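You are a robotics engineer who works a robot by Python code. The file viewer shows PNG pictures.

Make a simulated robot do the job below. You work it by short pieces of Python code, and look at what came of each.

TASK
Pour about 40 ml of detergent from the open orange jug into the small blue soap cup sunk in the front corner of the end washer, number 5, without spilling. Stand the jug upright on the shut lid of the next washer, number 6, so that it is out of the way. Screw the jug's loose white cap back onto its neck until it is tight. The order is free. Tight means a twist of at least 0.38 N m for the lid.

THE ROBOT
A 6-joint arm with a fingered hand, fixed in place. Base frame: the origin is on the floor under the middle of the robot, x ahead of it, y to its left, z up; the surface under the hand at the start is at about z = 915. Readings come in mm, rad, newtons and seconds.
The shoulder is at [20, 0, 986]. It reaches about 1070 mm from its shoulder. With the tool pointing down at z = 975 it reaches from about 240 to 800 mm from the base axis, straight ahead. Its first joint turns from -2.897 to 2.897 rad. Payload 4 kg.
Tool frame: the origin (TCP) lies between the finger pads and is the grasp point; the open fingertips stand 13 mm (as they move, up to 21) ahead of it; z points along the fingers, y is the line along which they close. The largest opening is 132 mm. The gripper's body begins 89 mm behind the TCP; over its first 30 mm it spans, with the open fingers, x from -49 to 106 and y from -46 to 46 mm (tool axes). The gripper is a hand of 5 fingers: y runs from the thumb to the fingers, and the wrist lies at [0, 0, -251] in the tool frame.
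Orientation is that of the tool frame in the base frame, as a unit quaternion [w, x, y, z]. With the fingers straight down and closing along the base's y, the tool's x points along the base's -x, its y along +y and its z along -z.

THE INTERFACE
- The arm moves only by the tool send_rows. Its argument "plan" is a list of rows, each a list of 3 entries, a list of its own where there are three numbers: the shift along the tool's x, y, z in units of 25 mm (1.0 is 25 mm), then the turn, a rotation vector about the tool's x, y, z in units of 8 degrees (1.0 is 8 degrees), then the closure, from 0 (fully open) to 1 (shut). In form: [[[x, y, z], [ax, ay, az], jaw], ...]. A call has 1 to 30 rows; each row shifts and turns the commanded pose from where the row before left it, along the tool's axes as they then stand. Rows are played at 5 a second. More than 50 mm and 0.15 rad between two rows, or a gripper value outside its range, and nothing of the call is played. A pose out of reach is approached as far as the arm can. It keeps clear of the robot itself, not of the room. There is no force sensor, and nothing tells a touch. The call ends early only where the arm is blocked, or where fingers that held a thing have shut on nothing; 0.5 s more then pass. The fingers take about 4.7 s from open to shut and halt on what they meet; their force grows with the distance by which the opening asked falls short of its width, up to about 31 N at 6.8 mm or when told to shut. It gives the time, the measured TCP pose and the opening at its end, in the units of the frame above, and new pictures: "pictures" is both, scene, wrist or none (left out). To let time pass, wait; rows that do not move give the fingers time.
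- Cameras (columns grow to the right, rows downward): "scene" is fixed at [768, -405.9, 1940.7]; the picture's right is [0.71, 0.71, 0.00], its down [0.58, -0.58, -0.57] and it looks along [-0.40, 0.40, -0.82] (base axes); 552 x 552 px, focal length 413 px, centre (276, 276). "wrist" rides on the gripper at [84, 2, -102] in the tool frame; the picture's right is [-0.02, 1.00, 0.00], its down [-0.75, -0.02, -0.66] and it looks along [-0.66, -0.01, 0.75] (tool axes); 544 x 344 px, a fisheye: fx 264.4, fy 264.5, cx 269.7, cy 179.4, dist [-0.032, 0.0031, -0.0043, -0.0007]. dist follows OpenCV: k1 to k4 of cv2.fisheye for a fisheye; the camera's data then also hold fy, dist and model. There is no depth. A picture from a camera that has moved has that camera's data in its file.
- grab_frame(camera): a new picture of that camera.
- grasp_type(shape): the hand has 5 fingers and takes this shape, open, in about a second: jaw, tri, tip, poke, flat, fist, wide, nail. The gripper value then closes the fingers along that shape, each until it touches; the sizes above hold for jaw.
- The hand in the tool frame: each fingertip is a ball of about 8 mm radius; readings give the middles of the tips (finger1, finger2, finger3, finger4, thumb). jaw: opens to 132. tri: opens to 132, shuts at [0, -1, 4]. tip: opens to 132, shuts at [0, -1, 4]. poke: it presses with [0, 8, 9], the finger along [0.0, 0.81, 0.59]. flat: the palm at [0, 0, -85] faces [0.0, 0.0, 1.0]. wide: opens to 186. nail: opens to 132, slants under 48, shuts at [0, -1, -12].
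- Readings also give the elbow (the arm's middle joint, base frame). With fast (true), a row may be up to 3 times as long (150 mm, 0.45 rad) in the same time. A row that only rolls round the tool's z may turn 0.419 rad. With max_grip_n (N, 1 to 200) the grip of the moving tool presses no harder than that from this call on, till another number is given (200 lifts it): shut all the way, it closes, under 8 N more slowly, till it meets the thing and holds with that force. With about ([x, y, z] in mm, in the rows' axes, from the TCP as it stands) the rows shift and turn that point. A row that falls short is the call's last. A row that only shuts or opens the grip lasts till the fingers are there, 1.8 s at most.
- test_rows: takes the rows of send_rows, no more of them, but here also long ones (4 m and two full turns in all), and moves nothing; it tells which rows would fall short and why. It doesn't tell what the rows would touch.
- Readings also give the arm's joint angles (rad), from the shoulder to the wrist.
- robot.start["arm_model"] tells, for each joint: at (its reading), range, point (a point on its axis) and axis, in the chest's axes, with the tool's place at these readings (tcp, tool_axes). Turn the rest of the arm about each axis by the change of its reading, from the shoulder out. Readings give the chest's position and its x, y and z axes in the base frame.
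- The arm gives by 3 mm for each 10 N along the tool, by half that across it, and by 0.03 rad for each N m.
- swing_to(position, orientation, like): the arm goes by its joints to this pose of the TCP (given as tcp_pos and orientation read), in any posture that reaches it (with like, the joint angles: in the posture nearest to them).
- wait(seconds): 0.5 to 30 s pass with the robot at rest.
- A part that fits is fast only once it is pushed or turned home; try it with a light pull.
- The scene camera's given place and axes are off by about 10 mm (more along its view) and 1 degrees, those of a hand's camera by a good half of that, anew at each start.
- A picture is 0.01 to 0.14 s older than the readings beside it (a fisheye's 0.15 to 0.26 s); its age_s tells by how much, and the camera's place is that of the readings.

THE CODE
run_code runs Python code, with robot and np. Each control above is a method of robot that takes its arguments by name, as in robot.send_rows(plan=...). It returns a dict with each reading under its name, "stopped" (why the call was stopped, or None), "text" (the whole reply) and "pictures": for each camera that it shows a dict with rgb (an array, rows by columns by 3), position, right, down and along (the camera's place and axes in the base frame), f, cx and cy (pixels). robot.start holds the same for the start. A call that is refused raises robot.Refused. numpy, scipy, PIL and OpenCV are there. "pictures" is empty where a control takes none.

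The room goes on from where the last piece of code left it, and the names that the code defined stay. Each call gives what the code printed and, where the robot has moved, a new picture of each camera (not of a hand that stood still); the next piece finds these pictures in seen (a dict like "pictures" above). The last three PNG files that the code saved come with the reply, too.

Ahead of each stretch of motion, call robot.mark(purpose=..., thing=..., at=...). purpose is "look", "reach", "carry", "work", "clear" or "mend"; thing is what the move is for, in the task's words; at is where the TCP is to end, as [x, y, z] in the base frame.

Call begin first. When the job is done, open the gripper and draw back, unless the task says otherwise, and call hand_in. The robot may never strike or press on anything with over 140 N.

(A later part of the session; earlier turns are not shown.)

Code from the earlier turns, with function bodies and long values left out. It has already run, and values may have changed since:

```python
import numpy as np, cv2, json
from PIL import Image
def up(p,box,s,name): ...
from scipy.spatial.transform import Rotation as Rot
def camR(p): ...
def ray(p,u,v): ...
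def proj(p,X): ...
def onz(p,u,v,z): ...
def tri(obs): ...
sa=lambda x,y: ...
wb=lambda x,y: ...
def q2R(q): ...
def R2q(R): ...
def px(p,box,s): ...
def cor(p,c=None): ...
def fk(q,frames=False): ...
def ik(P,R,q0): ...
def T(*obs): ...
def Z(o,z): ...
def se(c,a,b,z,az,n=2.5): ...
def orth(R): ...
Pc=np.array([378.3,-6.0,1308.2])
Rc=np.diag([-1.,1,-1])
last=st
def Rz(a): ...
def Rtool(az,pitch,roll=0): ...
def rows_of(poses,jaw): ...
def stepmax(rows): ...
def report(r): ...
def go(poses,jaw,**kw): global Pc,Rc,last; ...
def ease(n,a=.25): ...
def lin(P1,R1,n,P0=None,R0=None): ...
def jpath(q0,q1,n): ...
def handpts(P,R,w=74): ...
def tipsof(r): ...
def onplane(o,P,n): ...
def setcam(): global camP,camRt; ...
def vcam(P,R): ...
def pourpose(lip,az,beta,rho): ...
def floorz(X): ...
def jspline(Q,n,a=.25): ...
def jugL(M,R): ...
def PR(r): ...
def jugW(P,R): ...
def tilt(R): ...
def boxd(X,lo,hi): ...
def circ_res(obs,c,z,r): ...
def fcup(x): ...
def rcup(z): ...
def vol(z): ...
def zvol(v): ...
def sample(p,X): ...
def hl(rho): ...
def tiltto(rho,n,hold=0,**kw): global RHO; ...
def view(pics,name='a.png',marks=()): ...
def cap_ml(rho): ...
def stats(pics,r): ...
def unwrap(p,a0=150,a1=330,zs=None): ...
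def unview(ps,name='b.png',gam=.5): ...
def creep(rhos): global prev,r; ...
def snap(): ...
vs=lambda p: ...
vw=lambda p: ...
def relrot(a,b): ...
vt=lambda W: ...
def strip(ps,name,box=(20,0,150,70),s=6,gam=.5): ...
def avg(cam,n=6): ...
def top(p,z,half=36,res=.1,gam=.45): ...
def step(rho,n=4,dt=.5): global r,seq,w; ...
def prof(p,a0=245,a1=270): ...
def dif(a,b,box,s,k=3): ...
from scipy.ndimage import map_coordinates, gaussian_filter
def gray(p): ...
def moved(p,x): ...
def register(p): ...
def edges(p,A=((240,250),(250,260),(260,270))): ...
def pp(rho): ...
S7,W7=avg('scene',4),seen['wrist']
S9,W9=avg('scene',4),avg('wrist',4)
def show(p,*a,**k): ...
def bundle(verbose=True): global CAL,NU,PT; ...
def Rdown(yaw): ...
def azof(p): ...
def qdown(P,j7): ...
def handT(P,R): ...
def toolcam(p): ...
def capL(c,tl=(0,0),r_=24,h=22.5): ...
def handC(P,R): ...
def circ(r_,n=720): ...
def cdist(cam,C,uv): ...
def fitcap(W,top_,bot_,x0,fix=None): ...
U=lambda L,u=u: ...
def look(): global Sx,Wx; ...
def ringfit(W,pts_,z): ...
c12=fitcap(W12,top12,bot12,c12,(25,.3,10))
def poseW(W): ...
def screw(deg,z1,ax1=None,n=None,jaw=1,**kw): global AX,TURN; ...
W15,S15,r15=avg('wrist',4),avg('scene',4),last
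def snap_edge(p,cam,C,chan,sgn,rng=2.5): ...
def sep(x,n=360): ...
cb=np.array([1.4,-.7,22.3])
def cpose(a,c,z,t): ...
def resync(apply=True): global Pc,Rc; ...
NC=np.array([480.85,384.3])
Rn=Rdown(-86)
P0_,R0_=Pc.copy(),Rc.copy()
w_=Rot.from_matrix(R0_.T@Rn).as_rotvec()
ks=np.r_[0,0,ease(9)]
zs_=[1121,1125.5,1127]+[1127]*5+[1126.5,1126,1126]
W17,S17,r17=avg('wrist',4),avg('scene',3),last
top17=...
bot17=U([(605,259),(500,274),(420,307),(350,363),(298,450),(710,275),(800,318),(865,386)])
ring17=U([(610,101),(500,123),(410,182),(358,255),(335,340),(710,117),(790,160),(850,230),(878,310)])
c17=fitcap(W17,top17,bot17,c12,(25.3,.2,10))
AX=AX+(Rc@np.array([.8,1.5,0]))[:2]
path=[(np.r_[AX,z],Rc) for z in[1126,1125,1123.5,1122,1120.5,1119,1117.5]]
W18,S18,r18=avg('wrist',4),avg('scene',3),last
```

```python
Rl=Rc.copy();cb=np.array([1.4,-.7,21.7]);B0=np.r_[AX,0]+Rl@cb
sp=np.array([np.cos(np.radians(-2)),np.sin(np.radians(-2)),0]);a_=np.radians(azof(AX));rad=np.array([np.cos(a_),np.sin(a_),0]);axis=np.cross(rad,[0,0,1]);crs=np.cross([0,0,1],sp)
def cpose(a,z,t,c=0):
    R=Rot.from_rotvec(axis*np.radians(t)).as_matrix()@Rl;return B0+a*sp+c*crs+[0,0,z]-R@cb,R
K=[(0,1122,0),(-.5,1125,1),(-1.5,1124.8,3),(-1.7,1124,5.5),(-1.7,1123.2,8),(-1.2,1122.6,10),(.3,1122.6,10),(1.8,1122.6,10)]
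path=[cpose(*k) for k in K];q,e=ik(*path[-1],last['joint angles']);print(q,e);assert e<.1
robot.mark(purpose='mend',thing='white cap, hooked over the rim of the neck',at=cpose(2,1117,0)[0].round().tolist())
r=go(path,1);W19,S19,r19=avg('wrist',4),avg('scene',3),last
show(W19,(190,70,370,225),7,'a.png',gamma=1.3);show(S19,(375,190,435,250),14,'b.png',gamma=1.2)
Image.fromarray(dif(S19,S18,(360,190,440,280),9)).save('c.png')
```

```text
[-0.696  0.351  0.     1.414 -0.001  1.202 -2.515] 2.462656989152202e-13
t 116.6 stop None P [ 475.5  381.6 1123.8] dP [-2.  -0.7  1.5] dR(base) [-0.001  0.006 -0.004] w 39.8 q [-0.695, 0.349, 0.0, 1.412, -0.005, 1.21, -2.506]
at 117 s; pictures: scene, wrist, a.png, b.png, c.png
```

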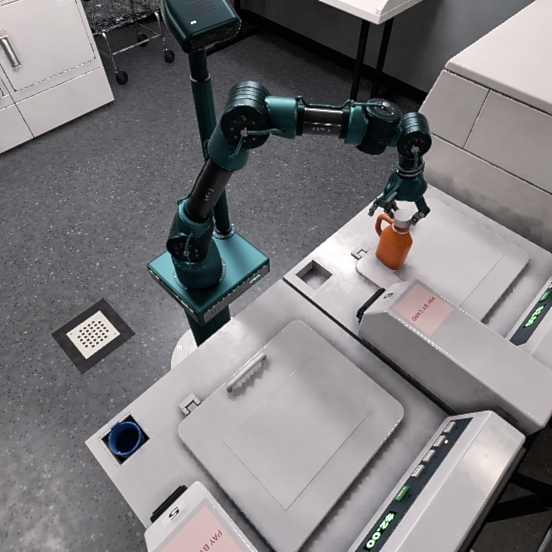

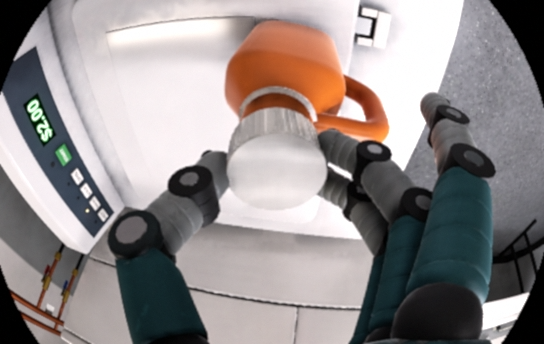

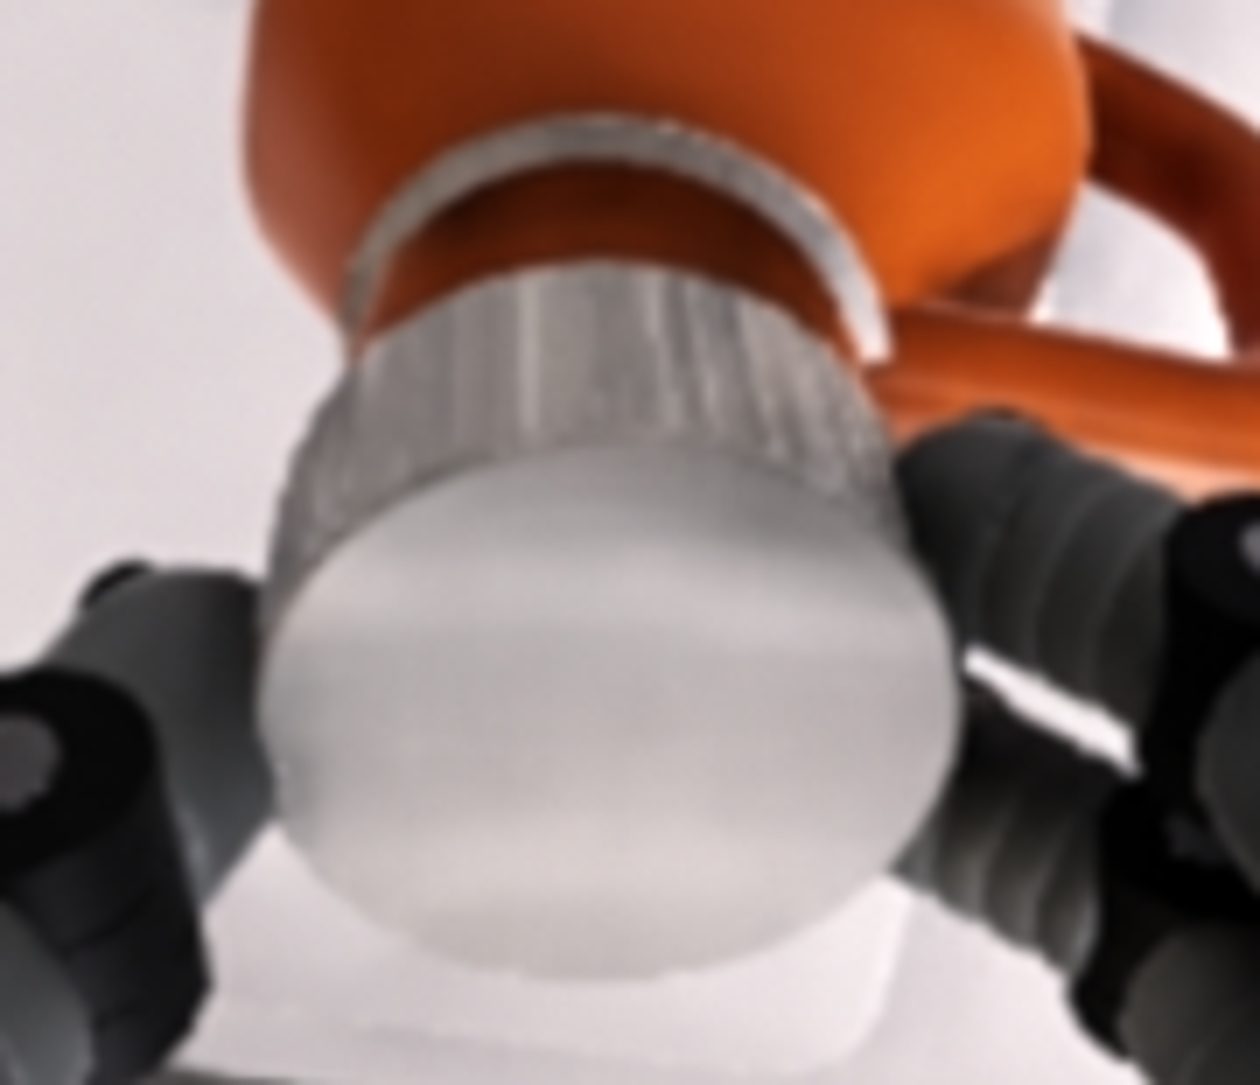

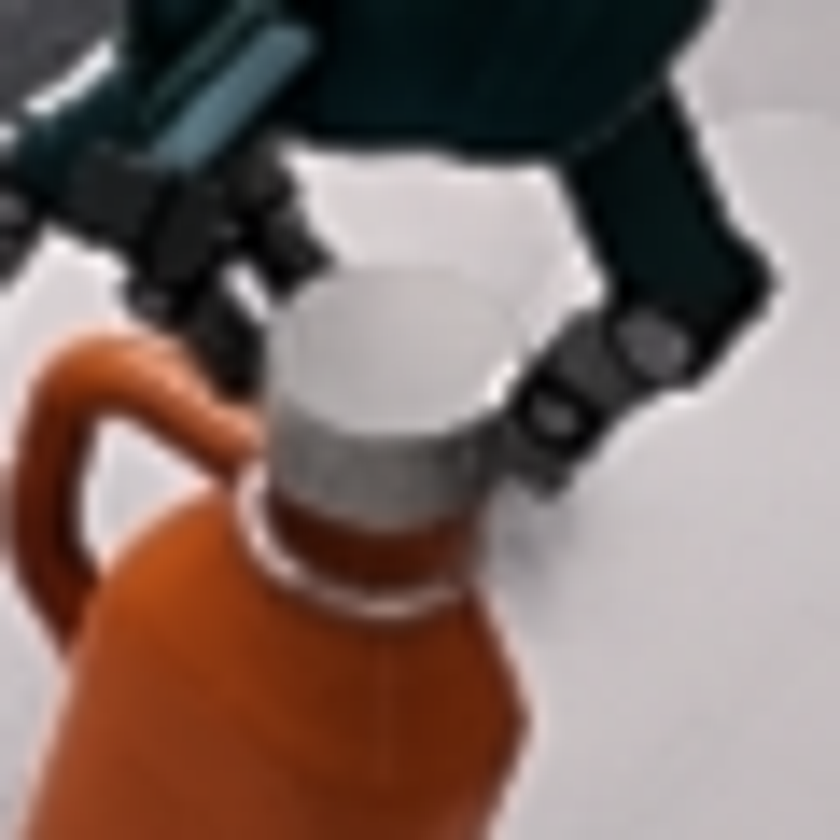

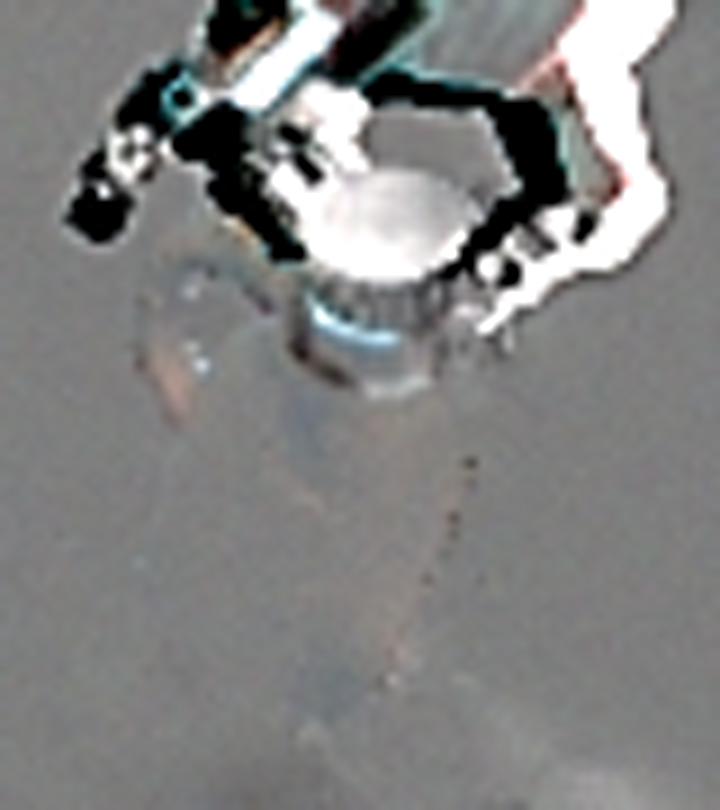

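```python
K=[(2.8,1122.3,9.5),(3.6,1122.2,8),(4.0,1122.1,6.2),(4.3,1121.8,4.6),(4.6,1121.4,3.2),(4.8,1120.8,2),(4.9,1120,.8),(4.7,1119,0),(4.0,1117.8,0),(3.0,1116.5,0)]
path=[cpose(*k) for k in K]
r=go(path,1);AX=Pc[:2].copy();W20,S20,r20=avg('wrist',4),avg('scene',3),last
show(W20,(190,70,370,225),7,'a.png',gamma=1.3);show(S20,(375,190,435,250),14,'b.png',gamma=1.2)
Image.fromarray(dif(S20,S18,(360,190,440,280),9)).save('c.png')
```

```text
t 118.9 stop None P [ 481.8  385.4 1116.7] dP [0.2 0.8 0.2] dR(base) [ 0.    -0.006 -0.002] w 39.8 q [-0.702, 0.466, 0.0, 1.232, 0.026, 1.44, -2.534]
at 119 s; pictures: scene, wrist, a.png, b.png, c.png
```

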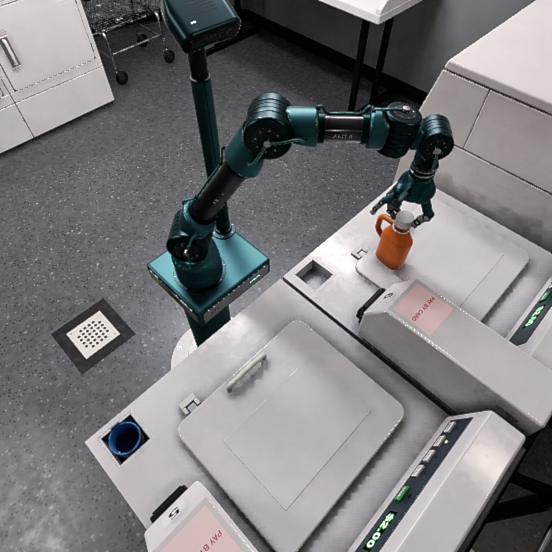

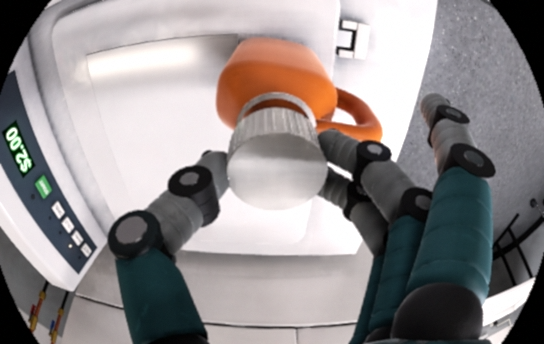

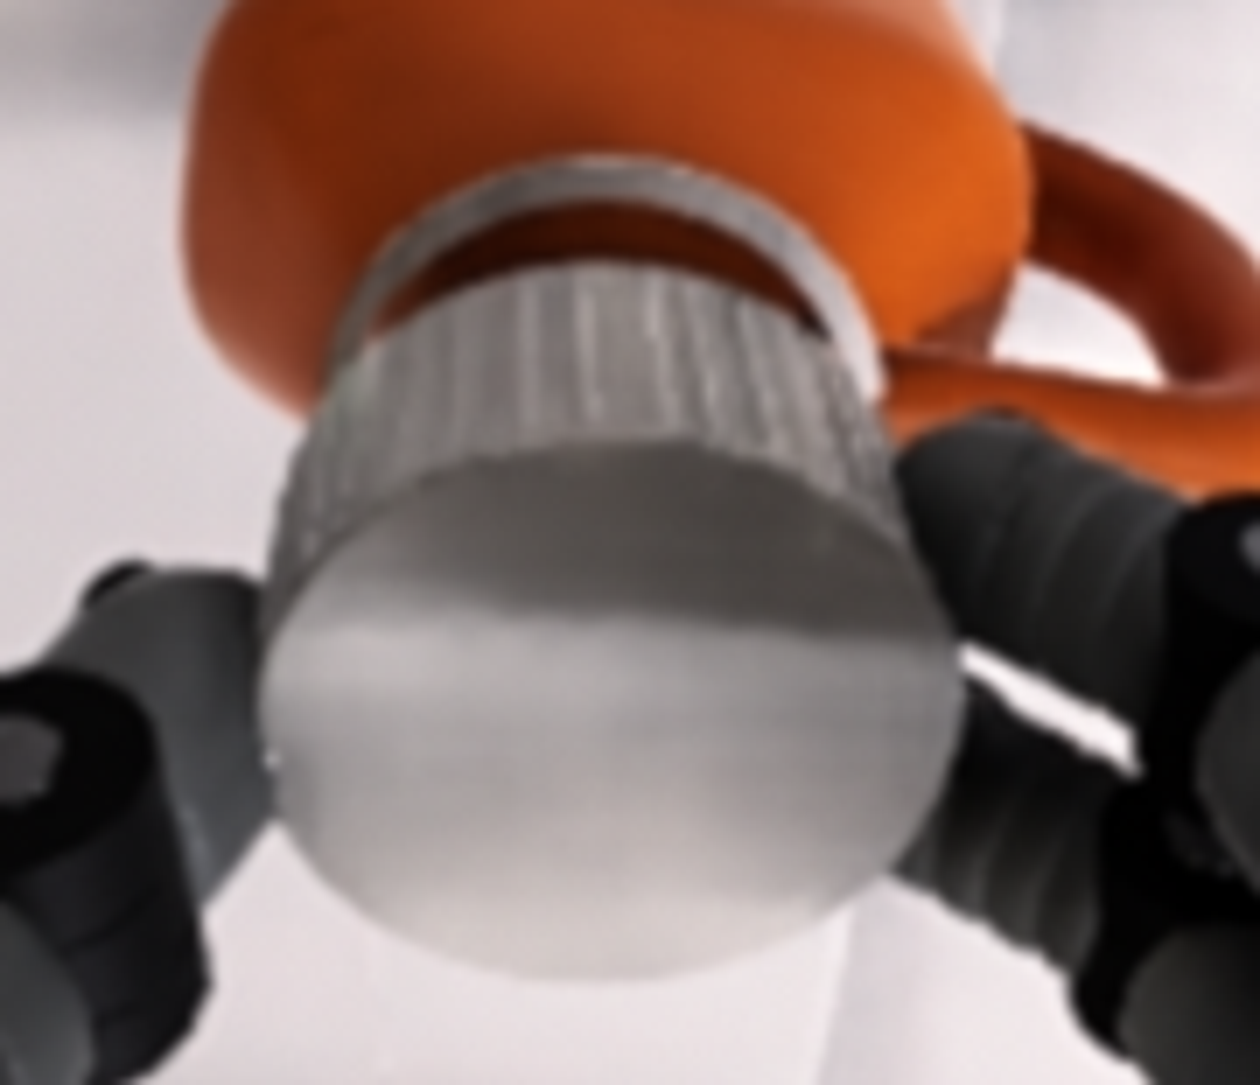

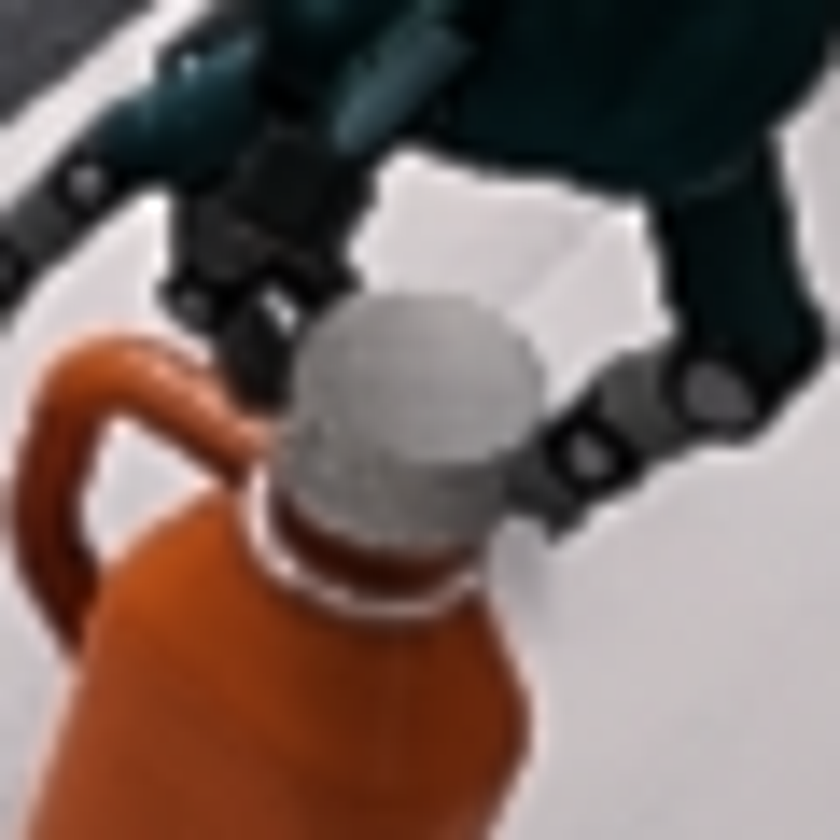

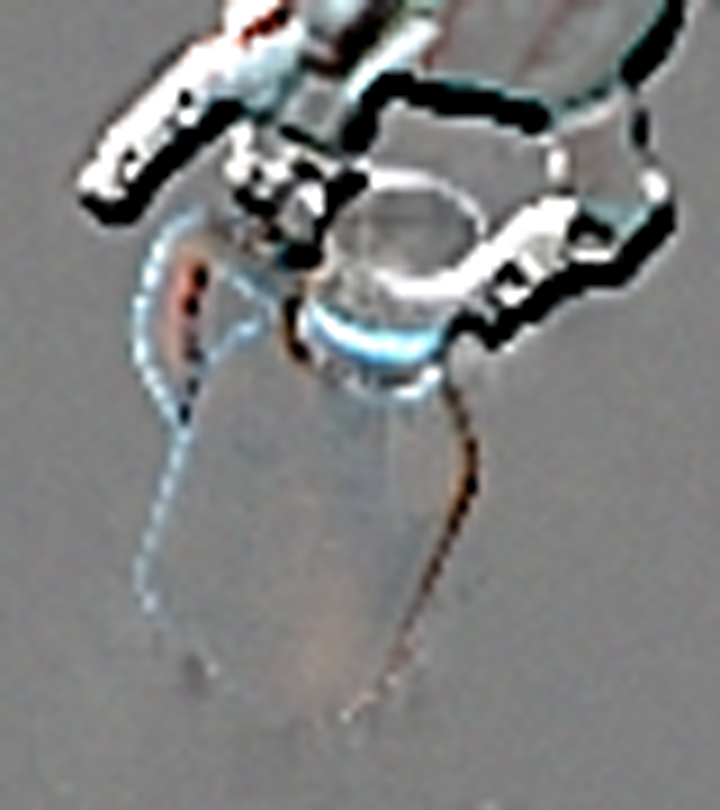

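```python
AX=np.array([480.6,384.6])
path=[(np.r_[AX,z],Rc) for z in[1114.5,1112,1109.5,1107,1105,1103]]
robot.mark(purpose='carry',thing='white cap down onto the thread',at=path[-1][0].round().tolist())
def look():
    global Sx,Wx
    Sx,Wx=avg('scene',2),avg('wrist',2)
    show(toolcam(Wx),(150,0,420,240),4,'a.png',lines=capL(c17[:3],c17[3:5],*c17[5:]),gamma=1.4)
    show(cor(Sx),(355,165,460,280),7,'b.png')
r=go(path,1);print(r['fingertips']);look()
```

```text
t 120.3 stop None P [ 479.5  385.6 1106.1] dP [-1.1  1.   3.1] dR(base) [ 0.    -0.006 -0.002] w 39.8 q [-0.698, 0.464, 0.0, 1.265, 0.012, 1.408, -2.522]
[[35.0, 77.9, 4.1], [12.1, 26.4, 3.5], [-12.2, 24.9, 4.0], [-35.2, 78.0, 3.3], [0.3, -29.8, 1.4]]
at 120 s; pictures: scene, wrist, a.png, b.png
```

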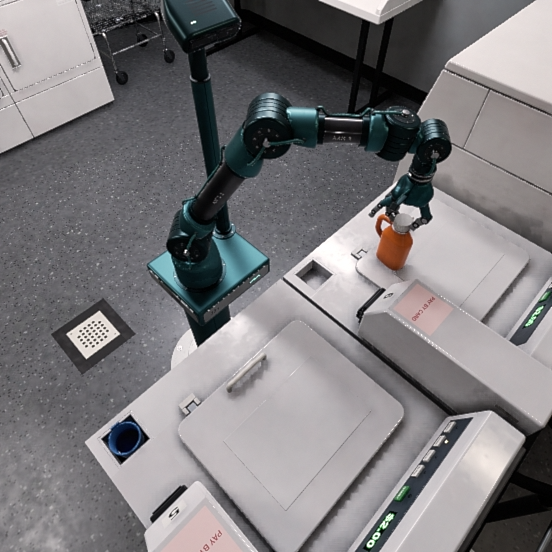

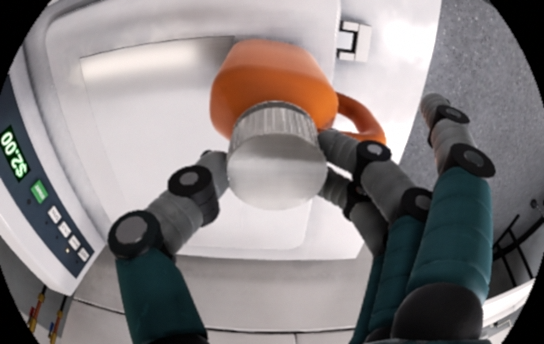

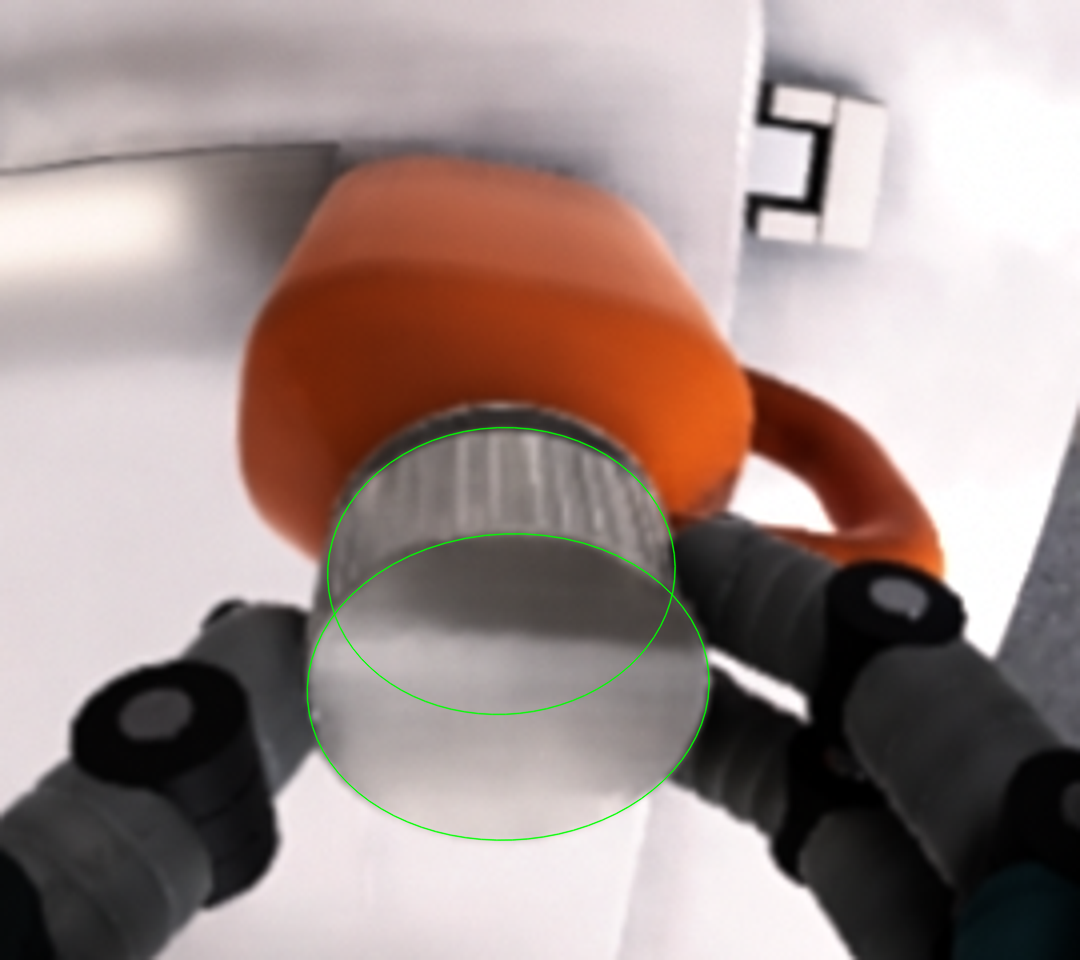

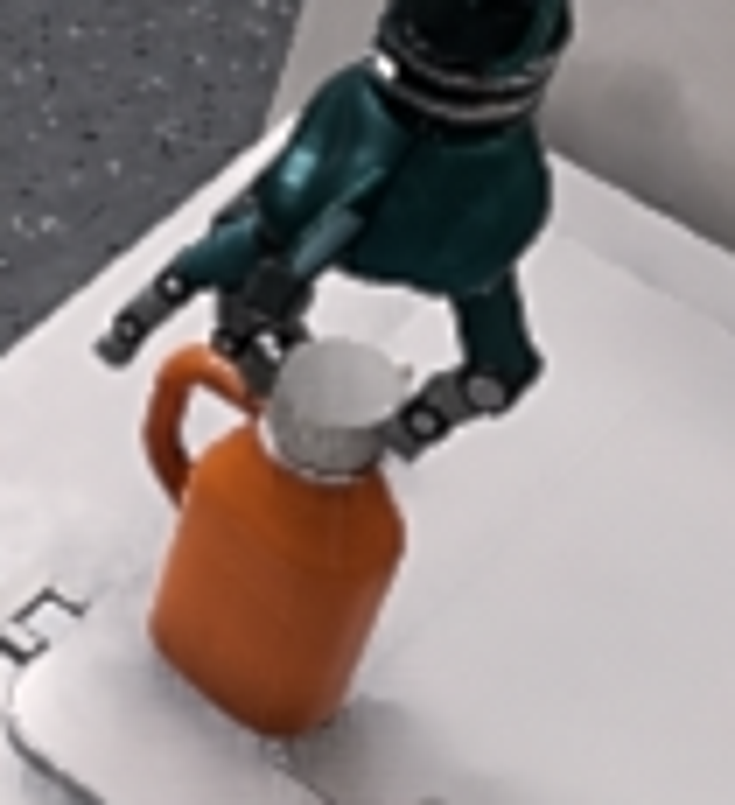

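```python
W21,S21,r21=Wx,Sx,last
ca=np.array([.7,-.5,0]);NC=(Pc+Rc@ca)[:2];TURN=0;SL=[(0,last,Wx,Sx,Pc.copy(),Rc.copy())]
def screw(deg,z1,n=None,jaw=1,pre=0,**kw):
    global TURN
    n=n or max(3,int(np.ceil(abs(deg)/6.2)));z0=Pc[2];path=[]
    ss=np.r_[np.zeros(pre),ease(n)]
    for i,s in enumerate(ss):
        R=Rc@Rz(deg*s);path.append((np.r_[NC,z0+(z1-z0)*min(1,(i+1)/max(pre,2))]-R@ca,R))
    r=go(path,jaw,**kw);TURN+=deg;print('turn',TURN,r['fingertips']);look();SL.append((TURN,last,Wx,Sx,Pc.copy(),Rc.copy()));print('jug heading',jughead(Sx));return r
def jughead(S):
    c=cor(S);im=S['rgb'].astype(float);o=gaussian_filter(np.clip((im[...,0]-im[...,2])/(im[...,0]+im[...,2]+10),0,.4),.6)
    H=np.array([[-r_,0,z] for r_,z in[(44,1076),(52,1074),(60,1071),(69,1062),(72,1046),(72,1035),(72,1024),(66,1010)]]);hs=np.arange(-180,180,.5);sc=[]
    for h in hs:
        v=[map_coordinates(o,proj(c,np.r_[NC,0]+(H+d)@Rz(h).T).T[::-1],order=1) for d in([0,0,0],[-14,0,10])];sc.append((v[0]-.5*v[1]).sum())
    return hs[np.argmax(sc)]
print(jughead(S9),jughead(S21))
robot.mark(purpose='work',thing='screw the white cap onto the jug',at=[481,384,1103])
r=screw(130,1098,pre=1)
```

```text
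143.5 -6.5
t 125.0 stop None P [ 483.   383.  1104.4] dP [ 1.  -0.9  6.4] dR(base) [ 0.005 -0.004 -0.004] w 40.6 q [-0.691, 0.466, 0.0, 1.269, 0.0, 1.401, -0.248]
turn 130 [[35.0, 77.9, 4.1], [12.5, 25.4, 3.9], [-12.3, 24.1, 4.3], [-35.2, 78.0, 3.3], [0.7, -30.7, 2.1]]
jug heading 80.5
at 125 s; pictures: scene, wrist, a.png, b.png
```

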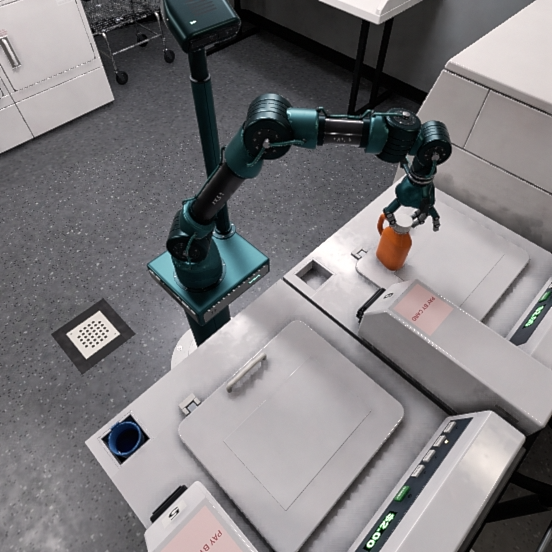

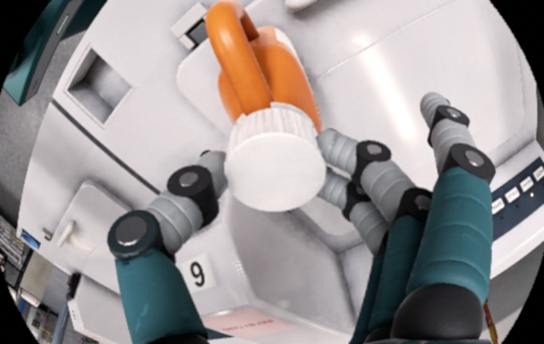

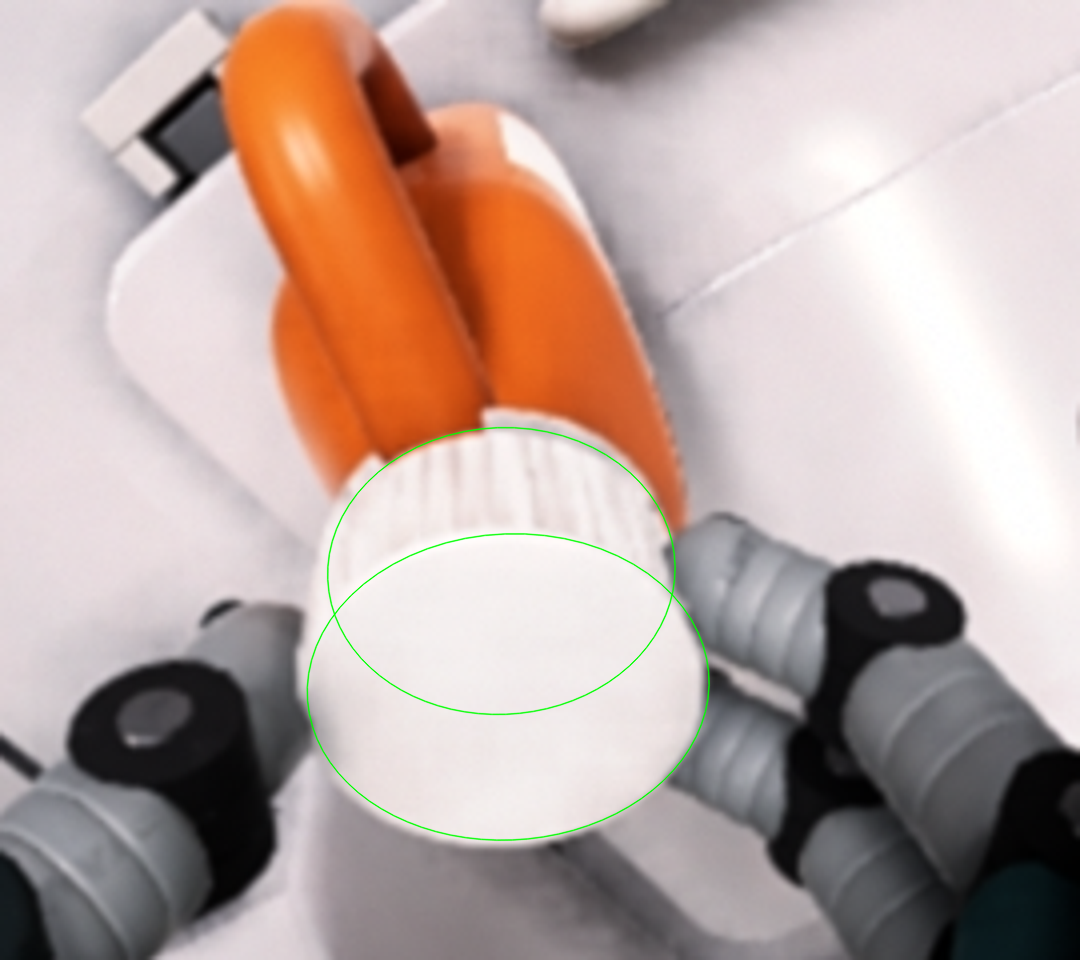

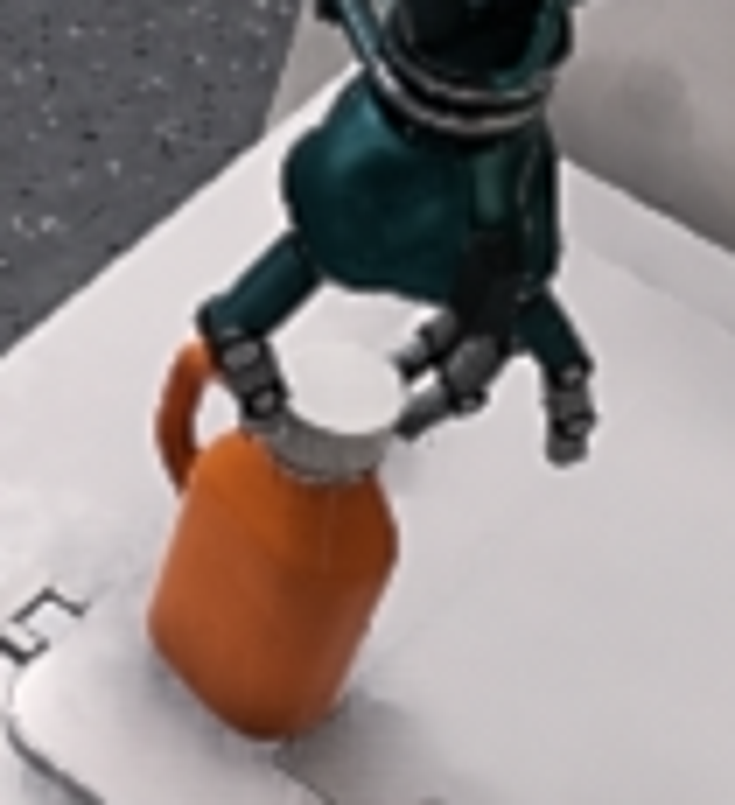

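```python
BODY=np.vstack([se((0,0),a,b,z,0,3.1) for a,b,z in[(41,26,934),(43.5,28,938),(43.5,28,1040),(40,26,1052),(22,14,1078)]])
HP=np.array([[-r_,0,z] for r_,z in[(24,1079),(44,1075),(60,1070),(69,1061),(72,1046),(72,1024),(66,1010),(55,1000),(44,994)]])
def jughead(S,h0=None):
    global JH
    c=cor(S);im=S['rgb'].astype(float)[195:280,355:450];o=np.clip((im[...,0]-im[...,2])/(im[...,0]+im[...,2]+10)/.5,0,1)
    wgt=~((im.sum(2)<260)&(o<.25));wgt=cv2.erode(wgt.astype(np.uint8),np.ones((2,2)))
    f=lambda X:((proj(c,X)-[355,195]+.5)*8*16).astype(np.int32)
    def cost(h,d=(0,0)):
        m=np.zeros((85*8,95*8),np.uint8);C=np.r_[NC+d,0];cv2.fillConvexPoly(m,cv2.convexHull(f(C+BODY@Rz(h).T)),255,8,4);cv2.polylines(m,[f(C+HP@Rz(h).T)],False,255,46,8,4)
        cv2.fillConvexPoly(m,cv2.convexHull(f(np.vstack([se(C,24,24,z,0,2) for z in(1081,1108)]))),0,8,4)
        return (wgt*(cv2.resize(m,(95,85),interpolation=cv2.INTER_AREA)/255.-o)**2).sum()
    hs=np.arange(-180,180,4.);h=hs[np.argmin([cost(h) for h in hs])]
    from scipy.optimize import minimize
    s=minimize(lambda x:cost(x[0],x[1:]),[h,0,0],method='Nelder-Mead',options=dict(initial_simplex=np.array([h,0,0])+np.vstack([np.zeros(3),np.diag([3,2,2])]),xatol=.1,fatol=.05))
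    return s.x.round(1)
print(jughead(S9),jughead(S21),jughead(Sx))
r=screw(110,1095)
```

```text
[40.7  1.2 -0.4] [-9.3 -0.7  1.5] [-16.2  -1.4   0.8]
t 129.1 stop None P [ 480.7  382.7 1101.4] dP [-0.1 -0.4  6.4] dR(base) [ 0.002 -0.014 -0.003] w 40.5 q [-0.7, 0.459, 0.0, 1.283, 0.033, 1.389, 1.646]
turn 240 [[35.0, 77.9, 4.1], [11.8, 26.6, 3.8], [-12.1, 25.5, 4.5], [-35.2, 78.0, 3.3], [0.6, -29.5, 1.5]]
jug heading [-24.7  -0.5   3.4]
at 129 s; pictures: scene, wrist, a.png, b.png
```

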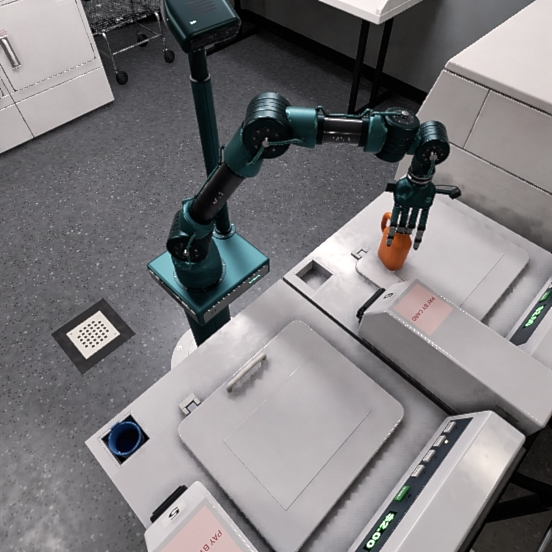

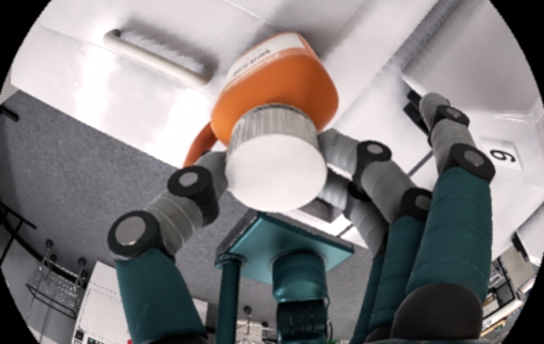

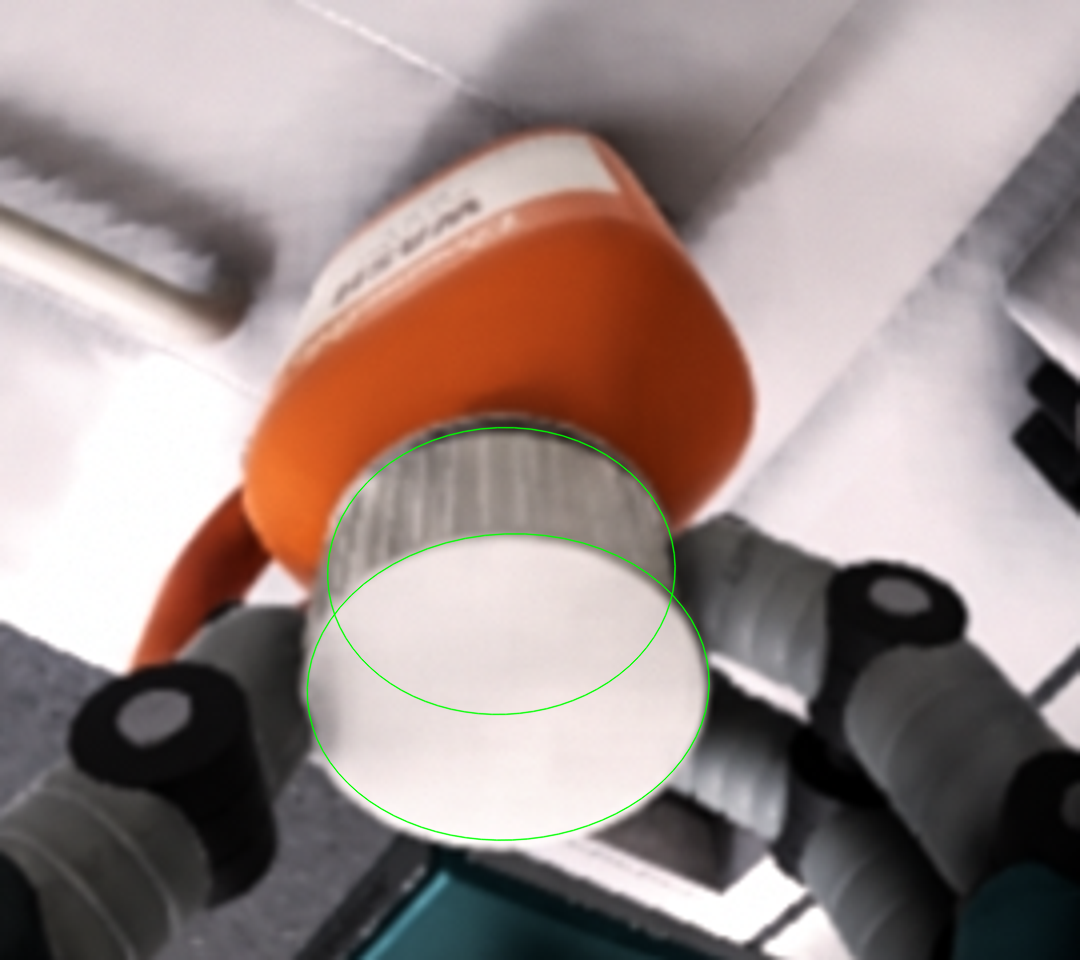

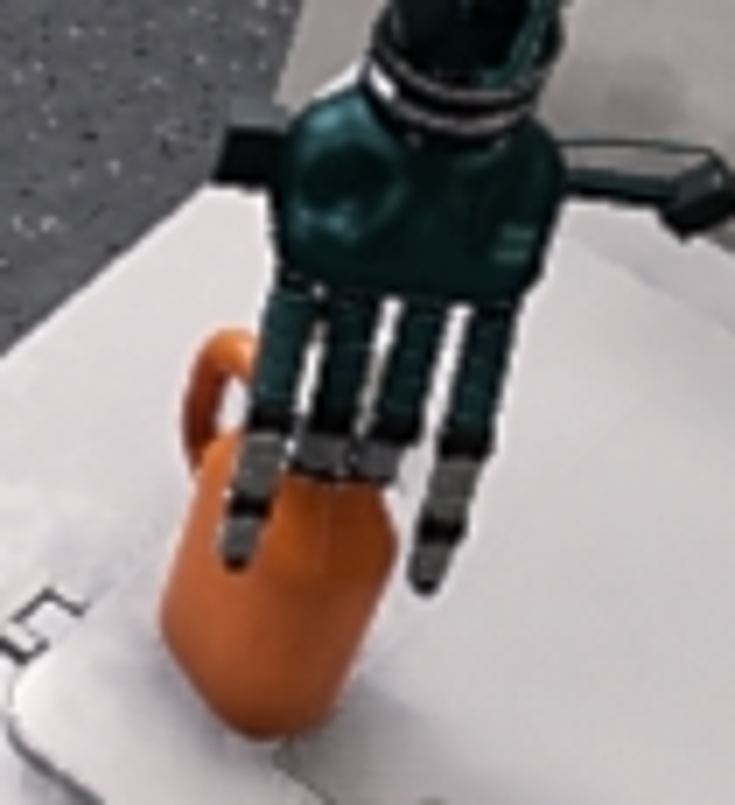

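```python
r=screw(35,1092.5,n=8,pre=1)
```

```text
t 131.2 stop None P [ 481.7  382.3 1102.7] dP [ 1.3 -1.1 10.2] dR(base) [ 0.002 -0.008  0.005] w 40.7 q [-0.698, 0.463, 0.0, 1.279, 0.021, 1.393, 2.26]
turn 275 [[35.0, 77.9, 4.1], [11.8, 26.6, 3.8], [-12.1, 25.5, 4.5], [-35.2, 78.0, 3.3], [0.6, -29.5, 1.5]]
jug heading [-34.4   0.3   1.8]
at 131 s; pictures: scene, wrist, a.png, b.png
```

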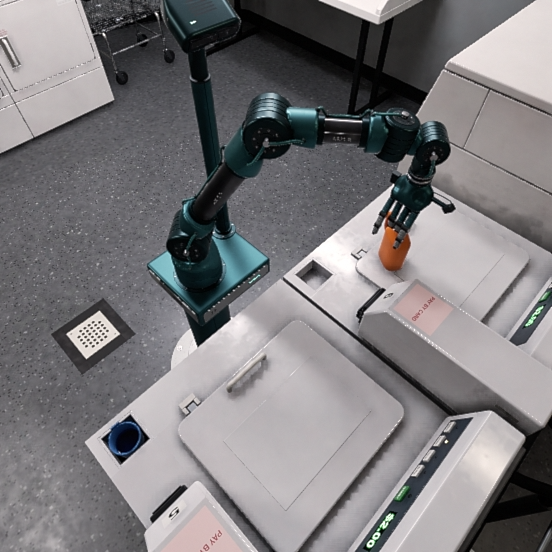

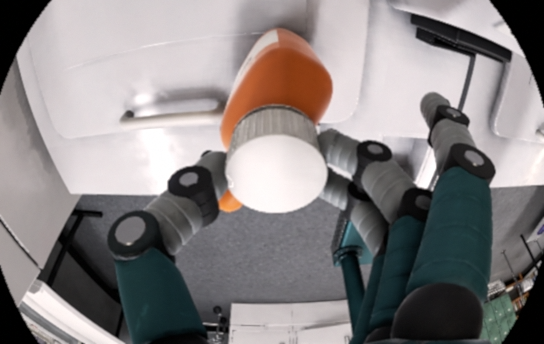

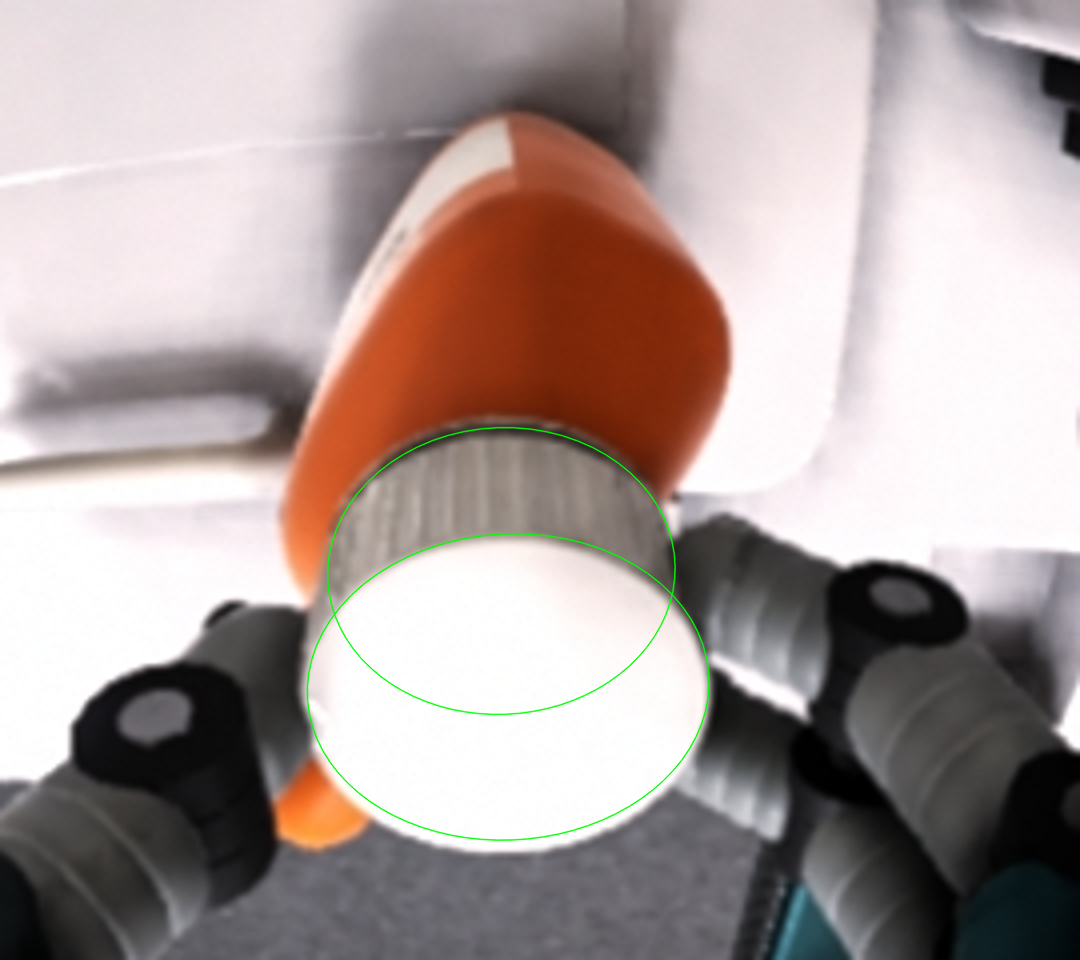

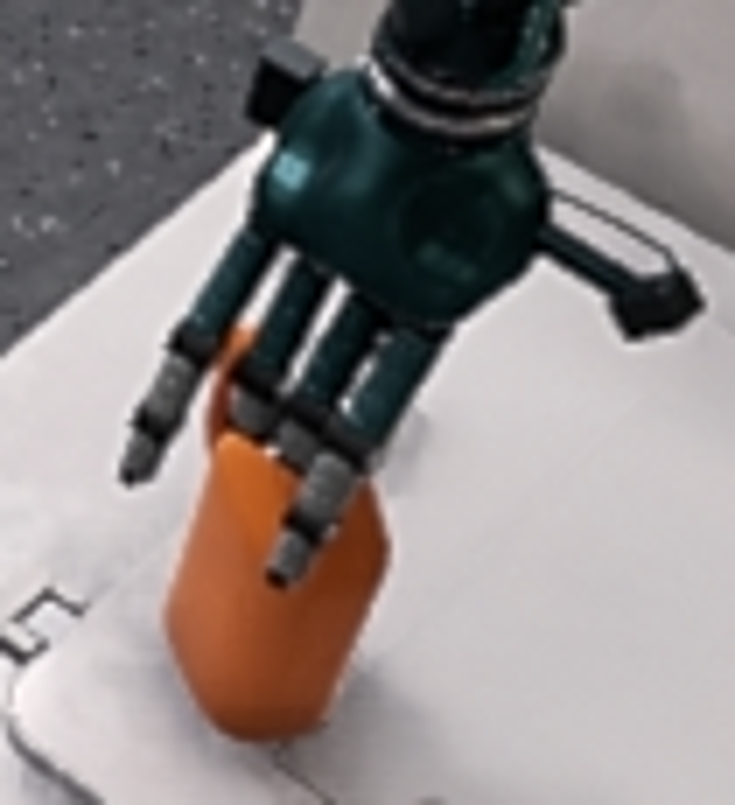

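```python
def labang(W,x,y,dz=83):
    o=px(toolcam(W),(150,0),4)(x,y);X=onz(*o,dz);return np.degrees(np.arctan2(X[1]+.5,X[0]-1.4)).round(1),np.hypot(X[1]+.5,X[0]-1.4).round(1)
print(labang(SL[2][2],620,192),labang(SL[3][2],513,165))
r=screw(20,1092,n=6)
```

```text
(np.float64(28.7), np.float64(46.3)) (np.float64(5.0), np.float64(45.9))
t 132.7 stop None P [ 479.5  383.9 1101.6] dP [-0.8  0.2  9.6] dR(base) [-0.001 -0.006  0.003] w 40.7 q [-0.702, 0.464, 0.0, 1.278, 0.031, 1.398, 2.604]
turn 295 [[35.0, 77.9, 4.1], [11.8, 26.6, 3.8], [-12.1, 25.5, 4.5], [-35.2, 78.0, 3.3], [0.6, -29.5, 1.5]]
jug heading [-61.3   0.    3.3]
at 133 s; pictures: scene, wrist, a.png, b.png
```

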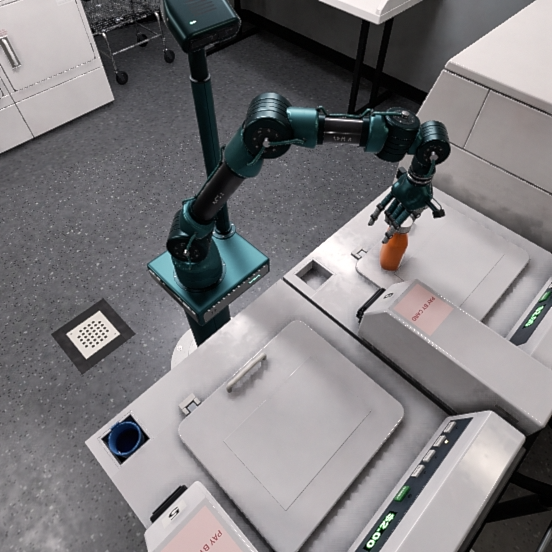

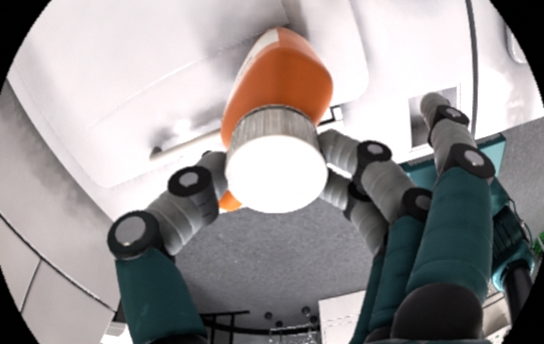

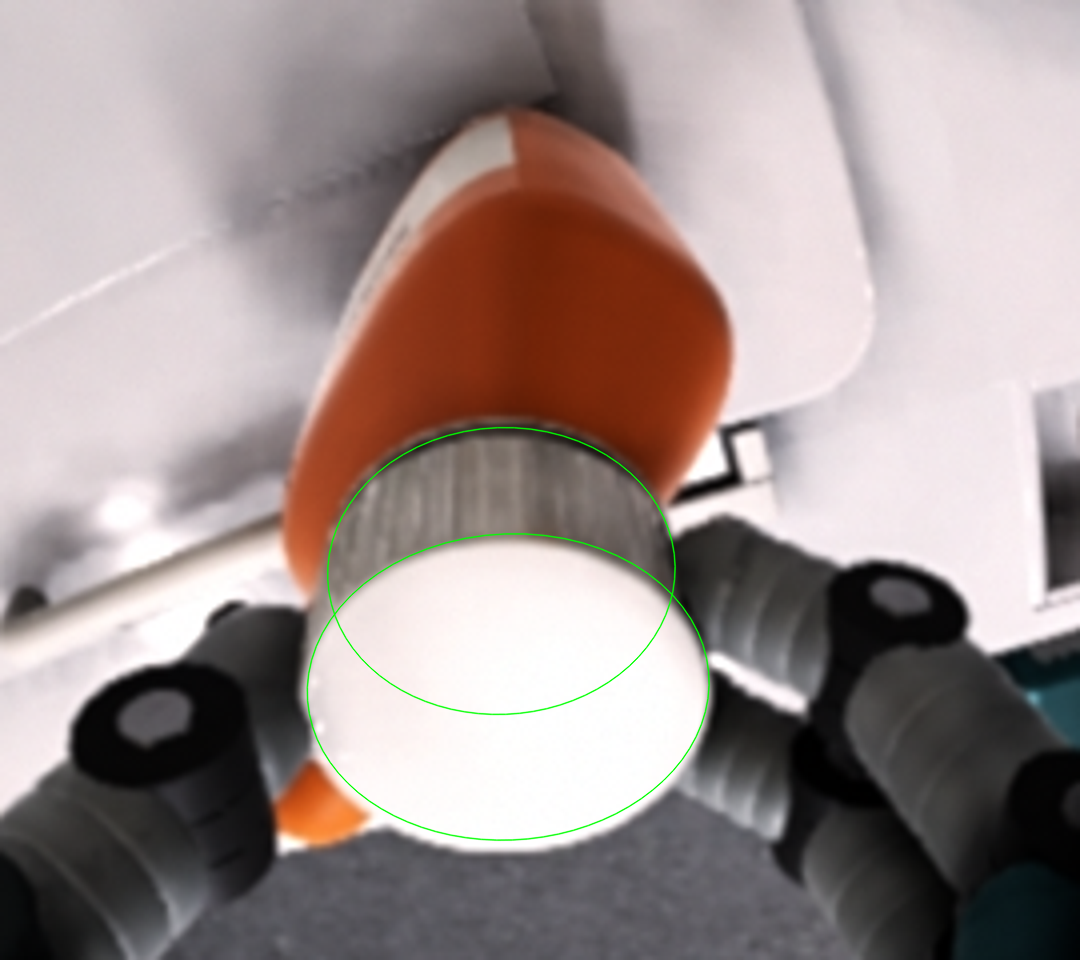

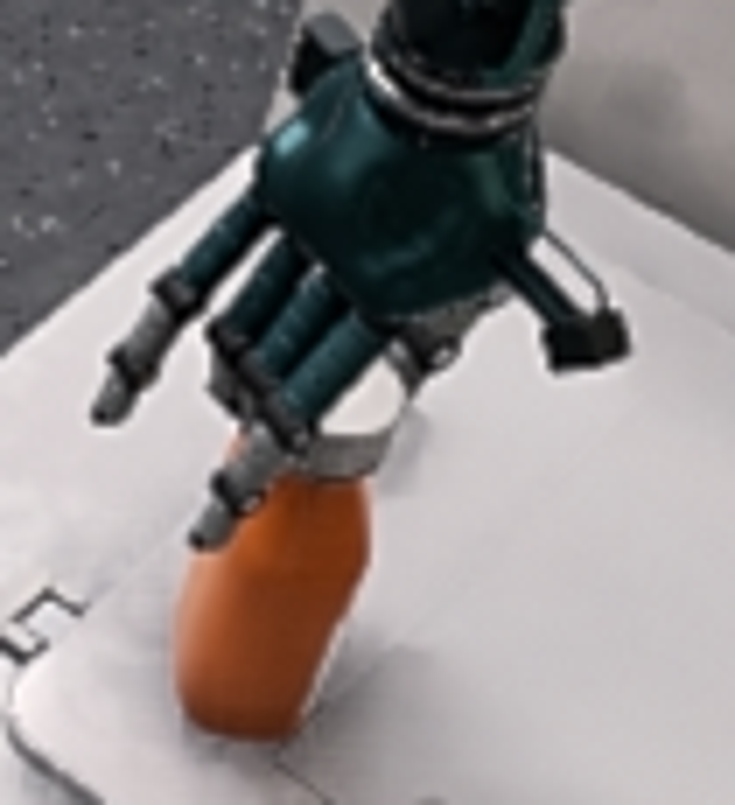

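```python
def boxL(y0=128,y1=256,xf=565,zc=1024,xt=608,zt=1092):
    pr=lambda y:np.array([[xf,y,915],[xf,y,zc],[xt,y,zt],[900,y,zt]],float)
    L=[pr(y0),pr(y1),np.array([[xf,y0,zc],[xf,y1,zc]],float),np.array([[xt,y0,zt],[xt,y1,zt]],float),np.array([[xf,y1,915],[900,y1,915]],float),np.array([[440,295,933],[780,295,933]],float),np.array([[720,353,934],[520.5,353,934],[520.5,600,934]],float)]
    return [np.vstack([np.linspace(l[i],l[i+1],15) for i in range(len(l)-1)]) for l in L]
show(cor(W15),(0,0,272,300),4,'a.png',lines=boxL(),gamma=1.8)
show(cor(W7),(340,0,544,344),3.5,'b.png',lines=boxL(),gamma=2.5)
show(cor(S9),(345,255,470,370),9,'c.png',lines=boxL(),gamma=1.8)
```

```text
at 133 s; pictures: a.png, b.png, c.png
```

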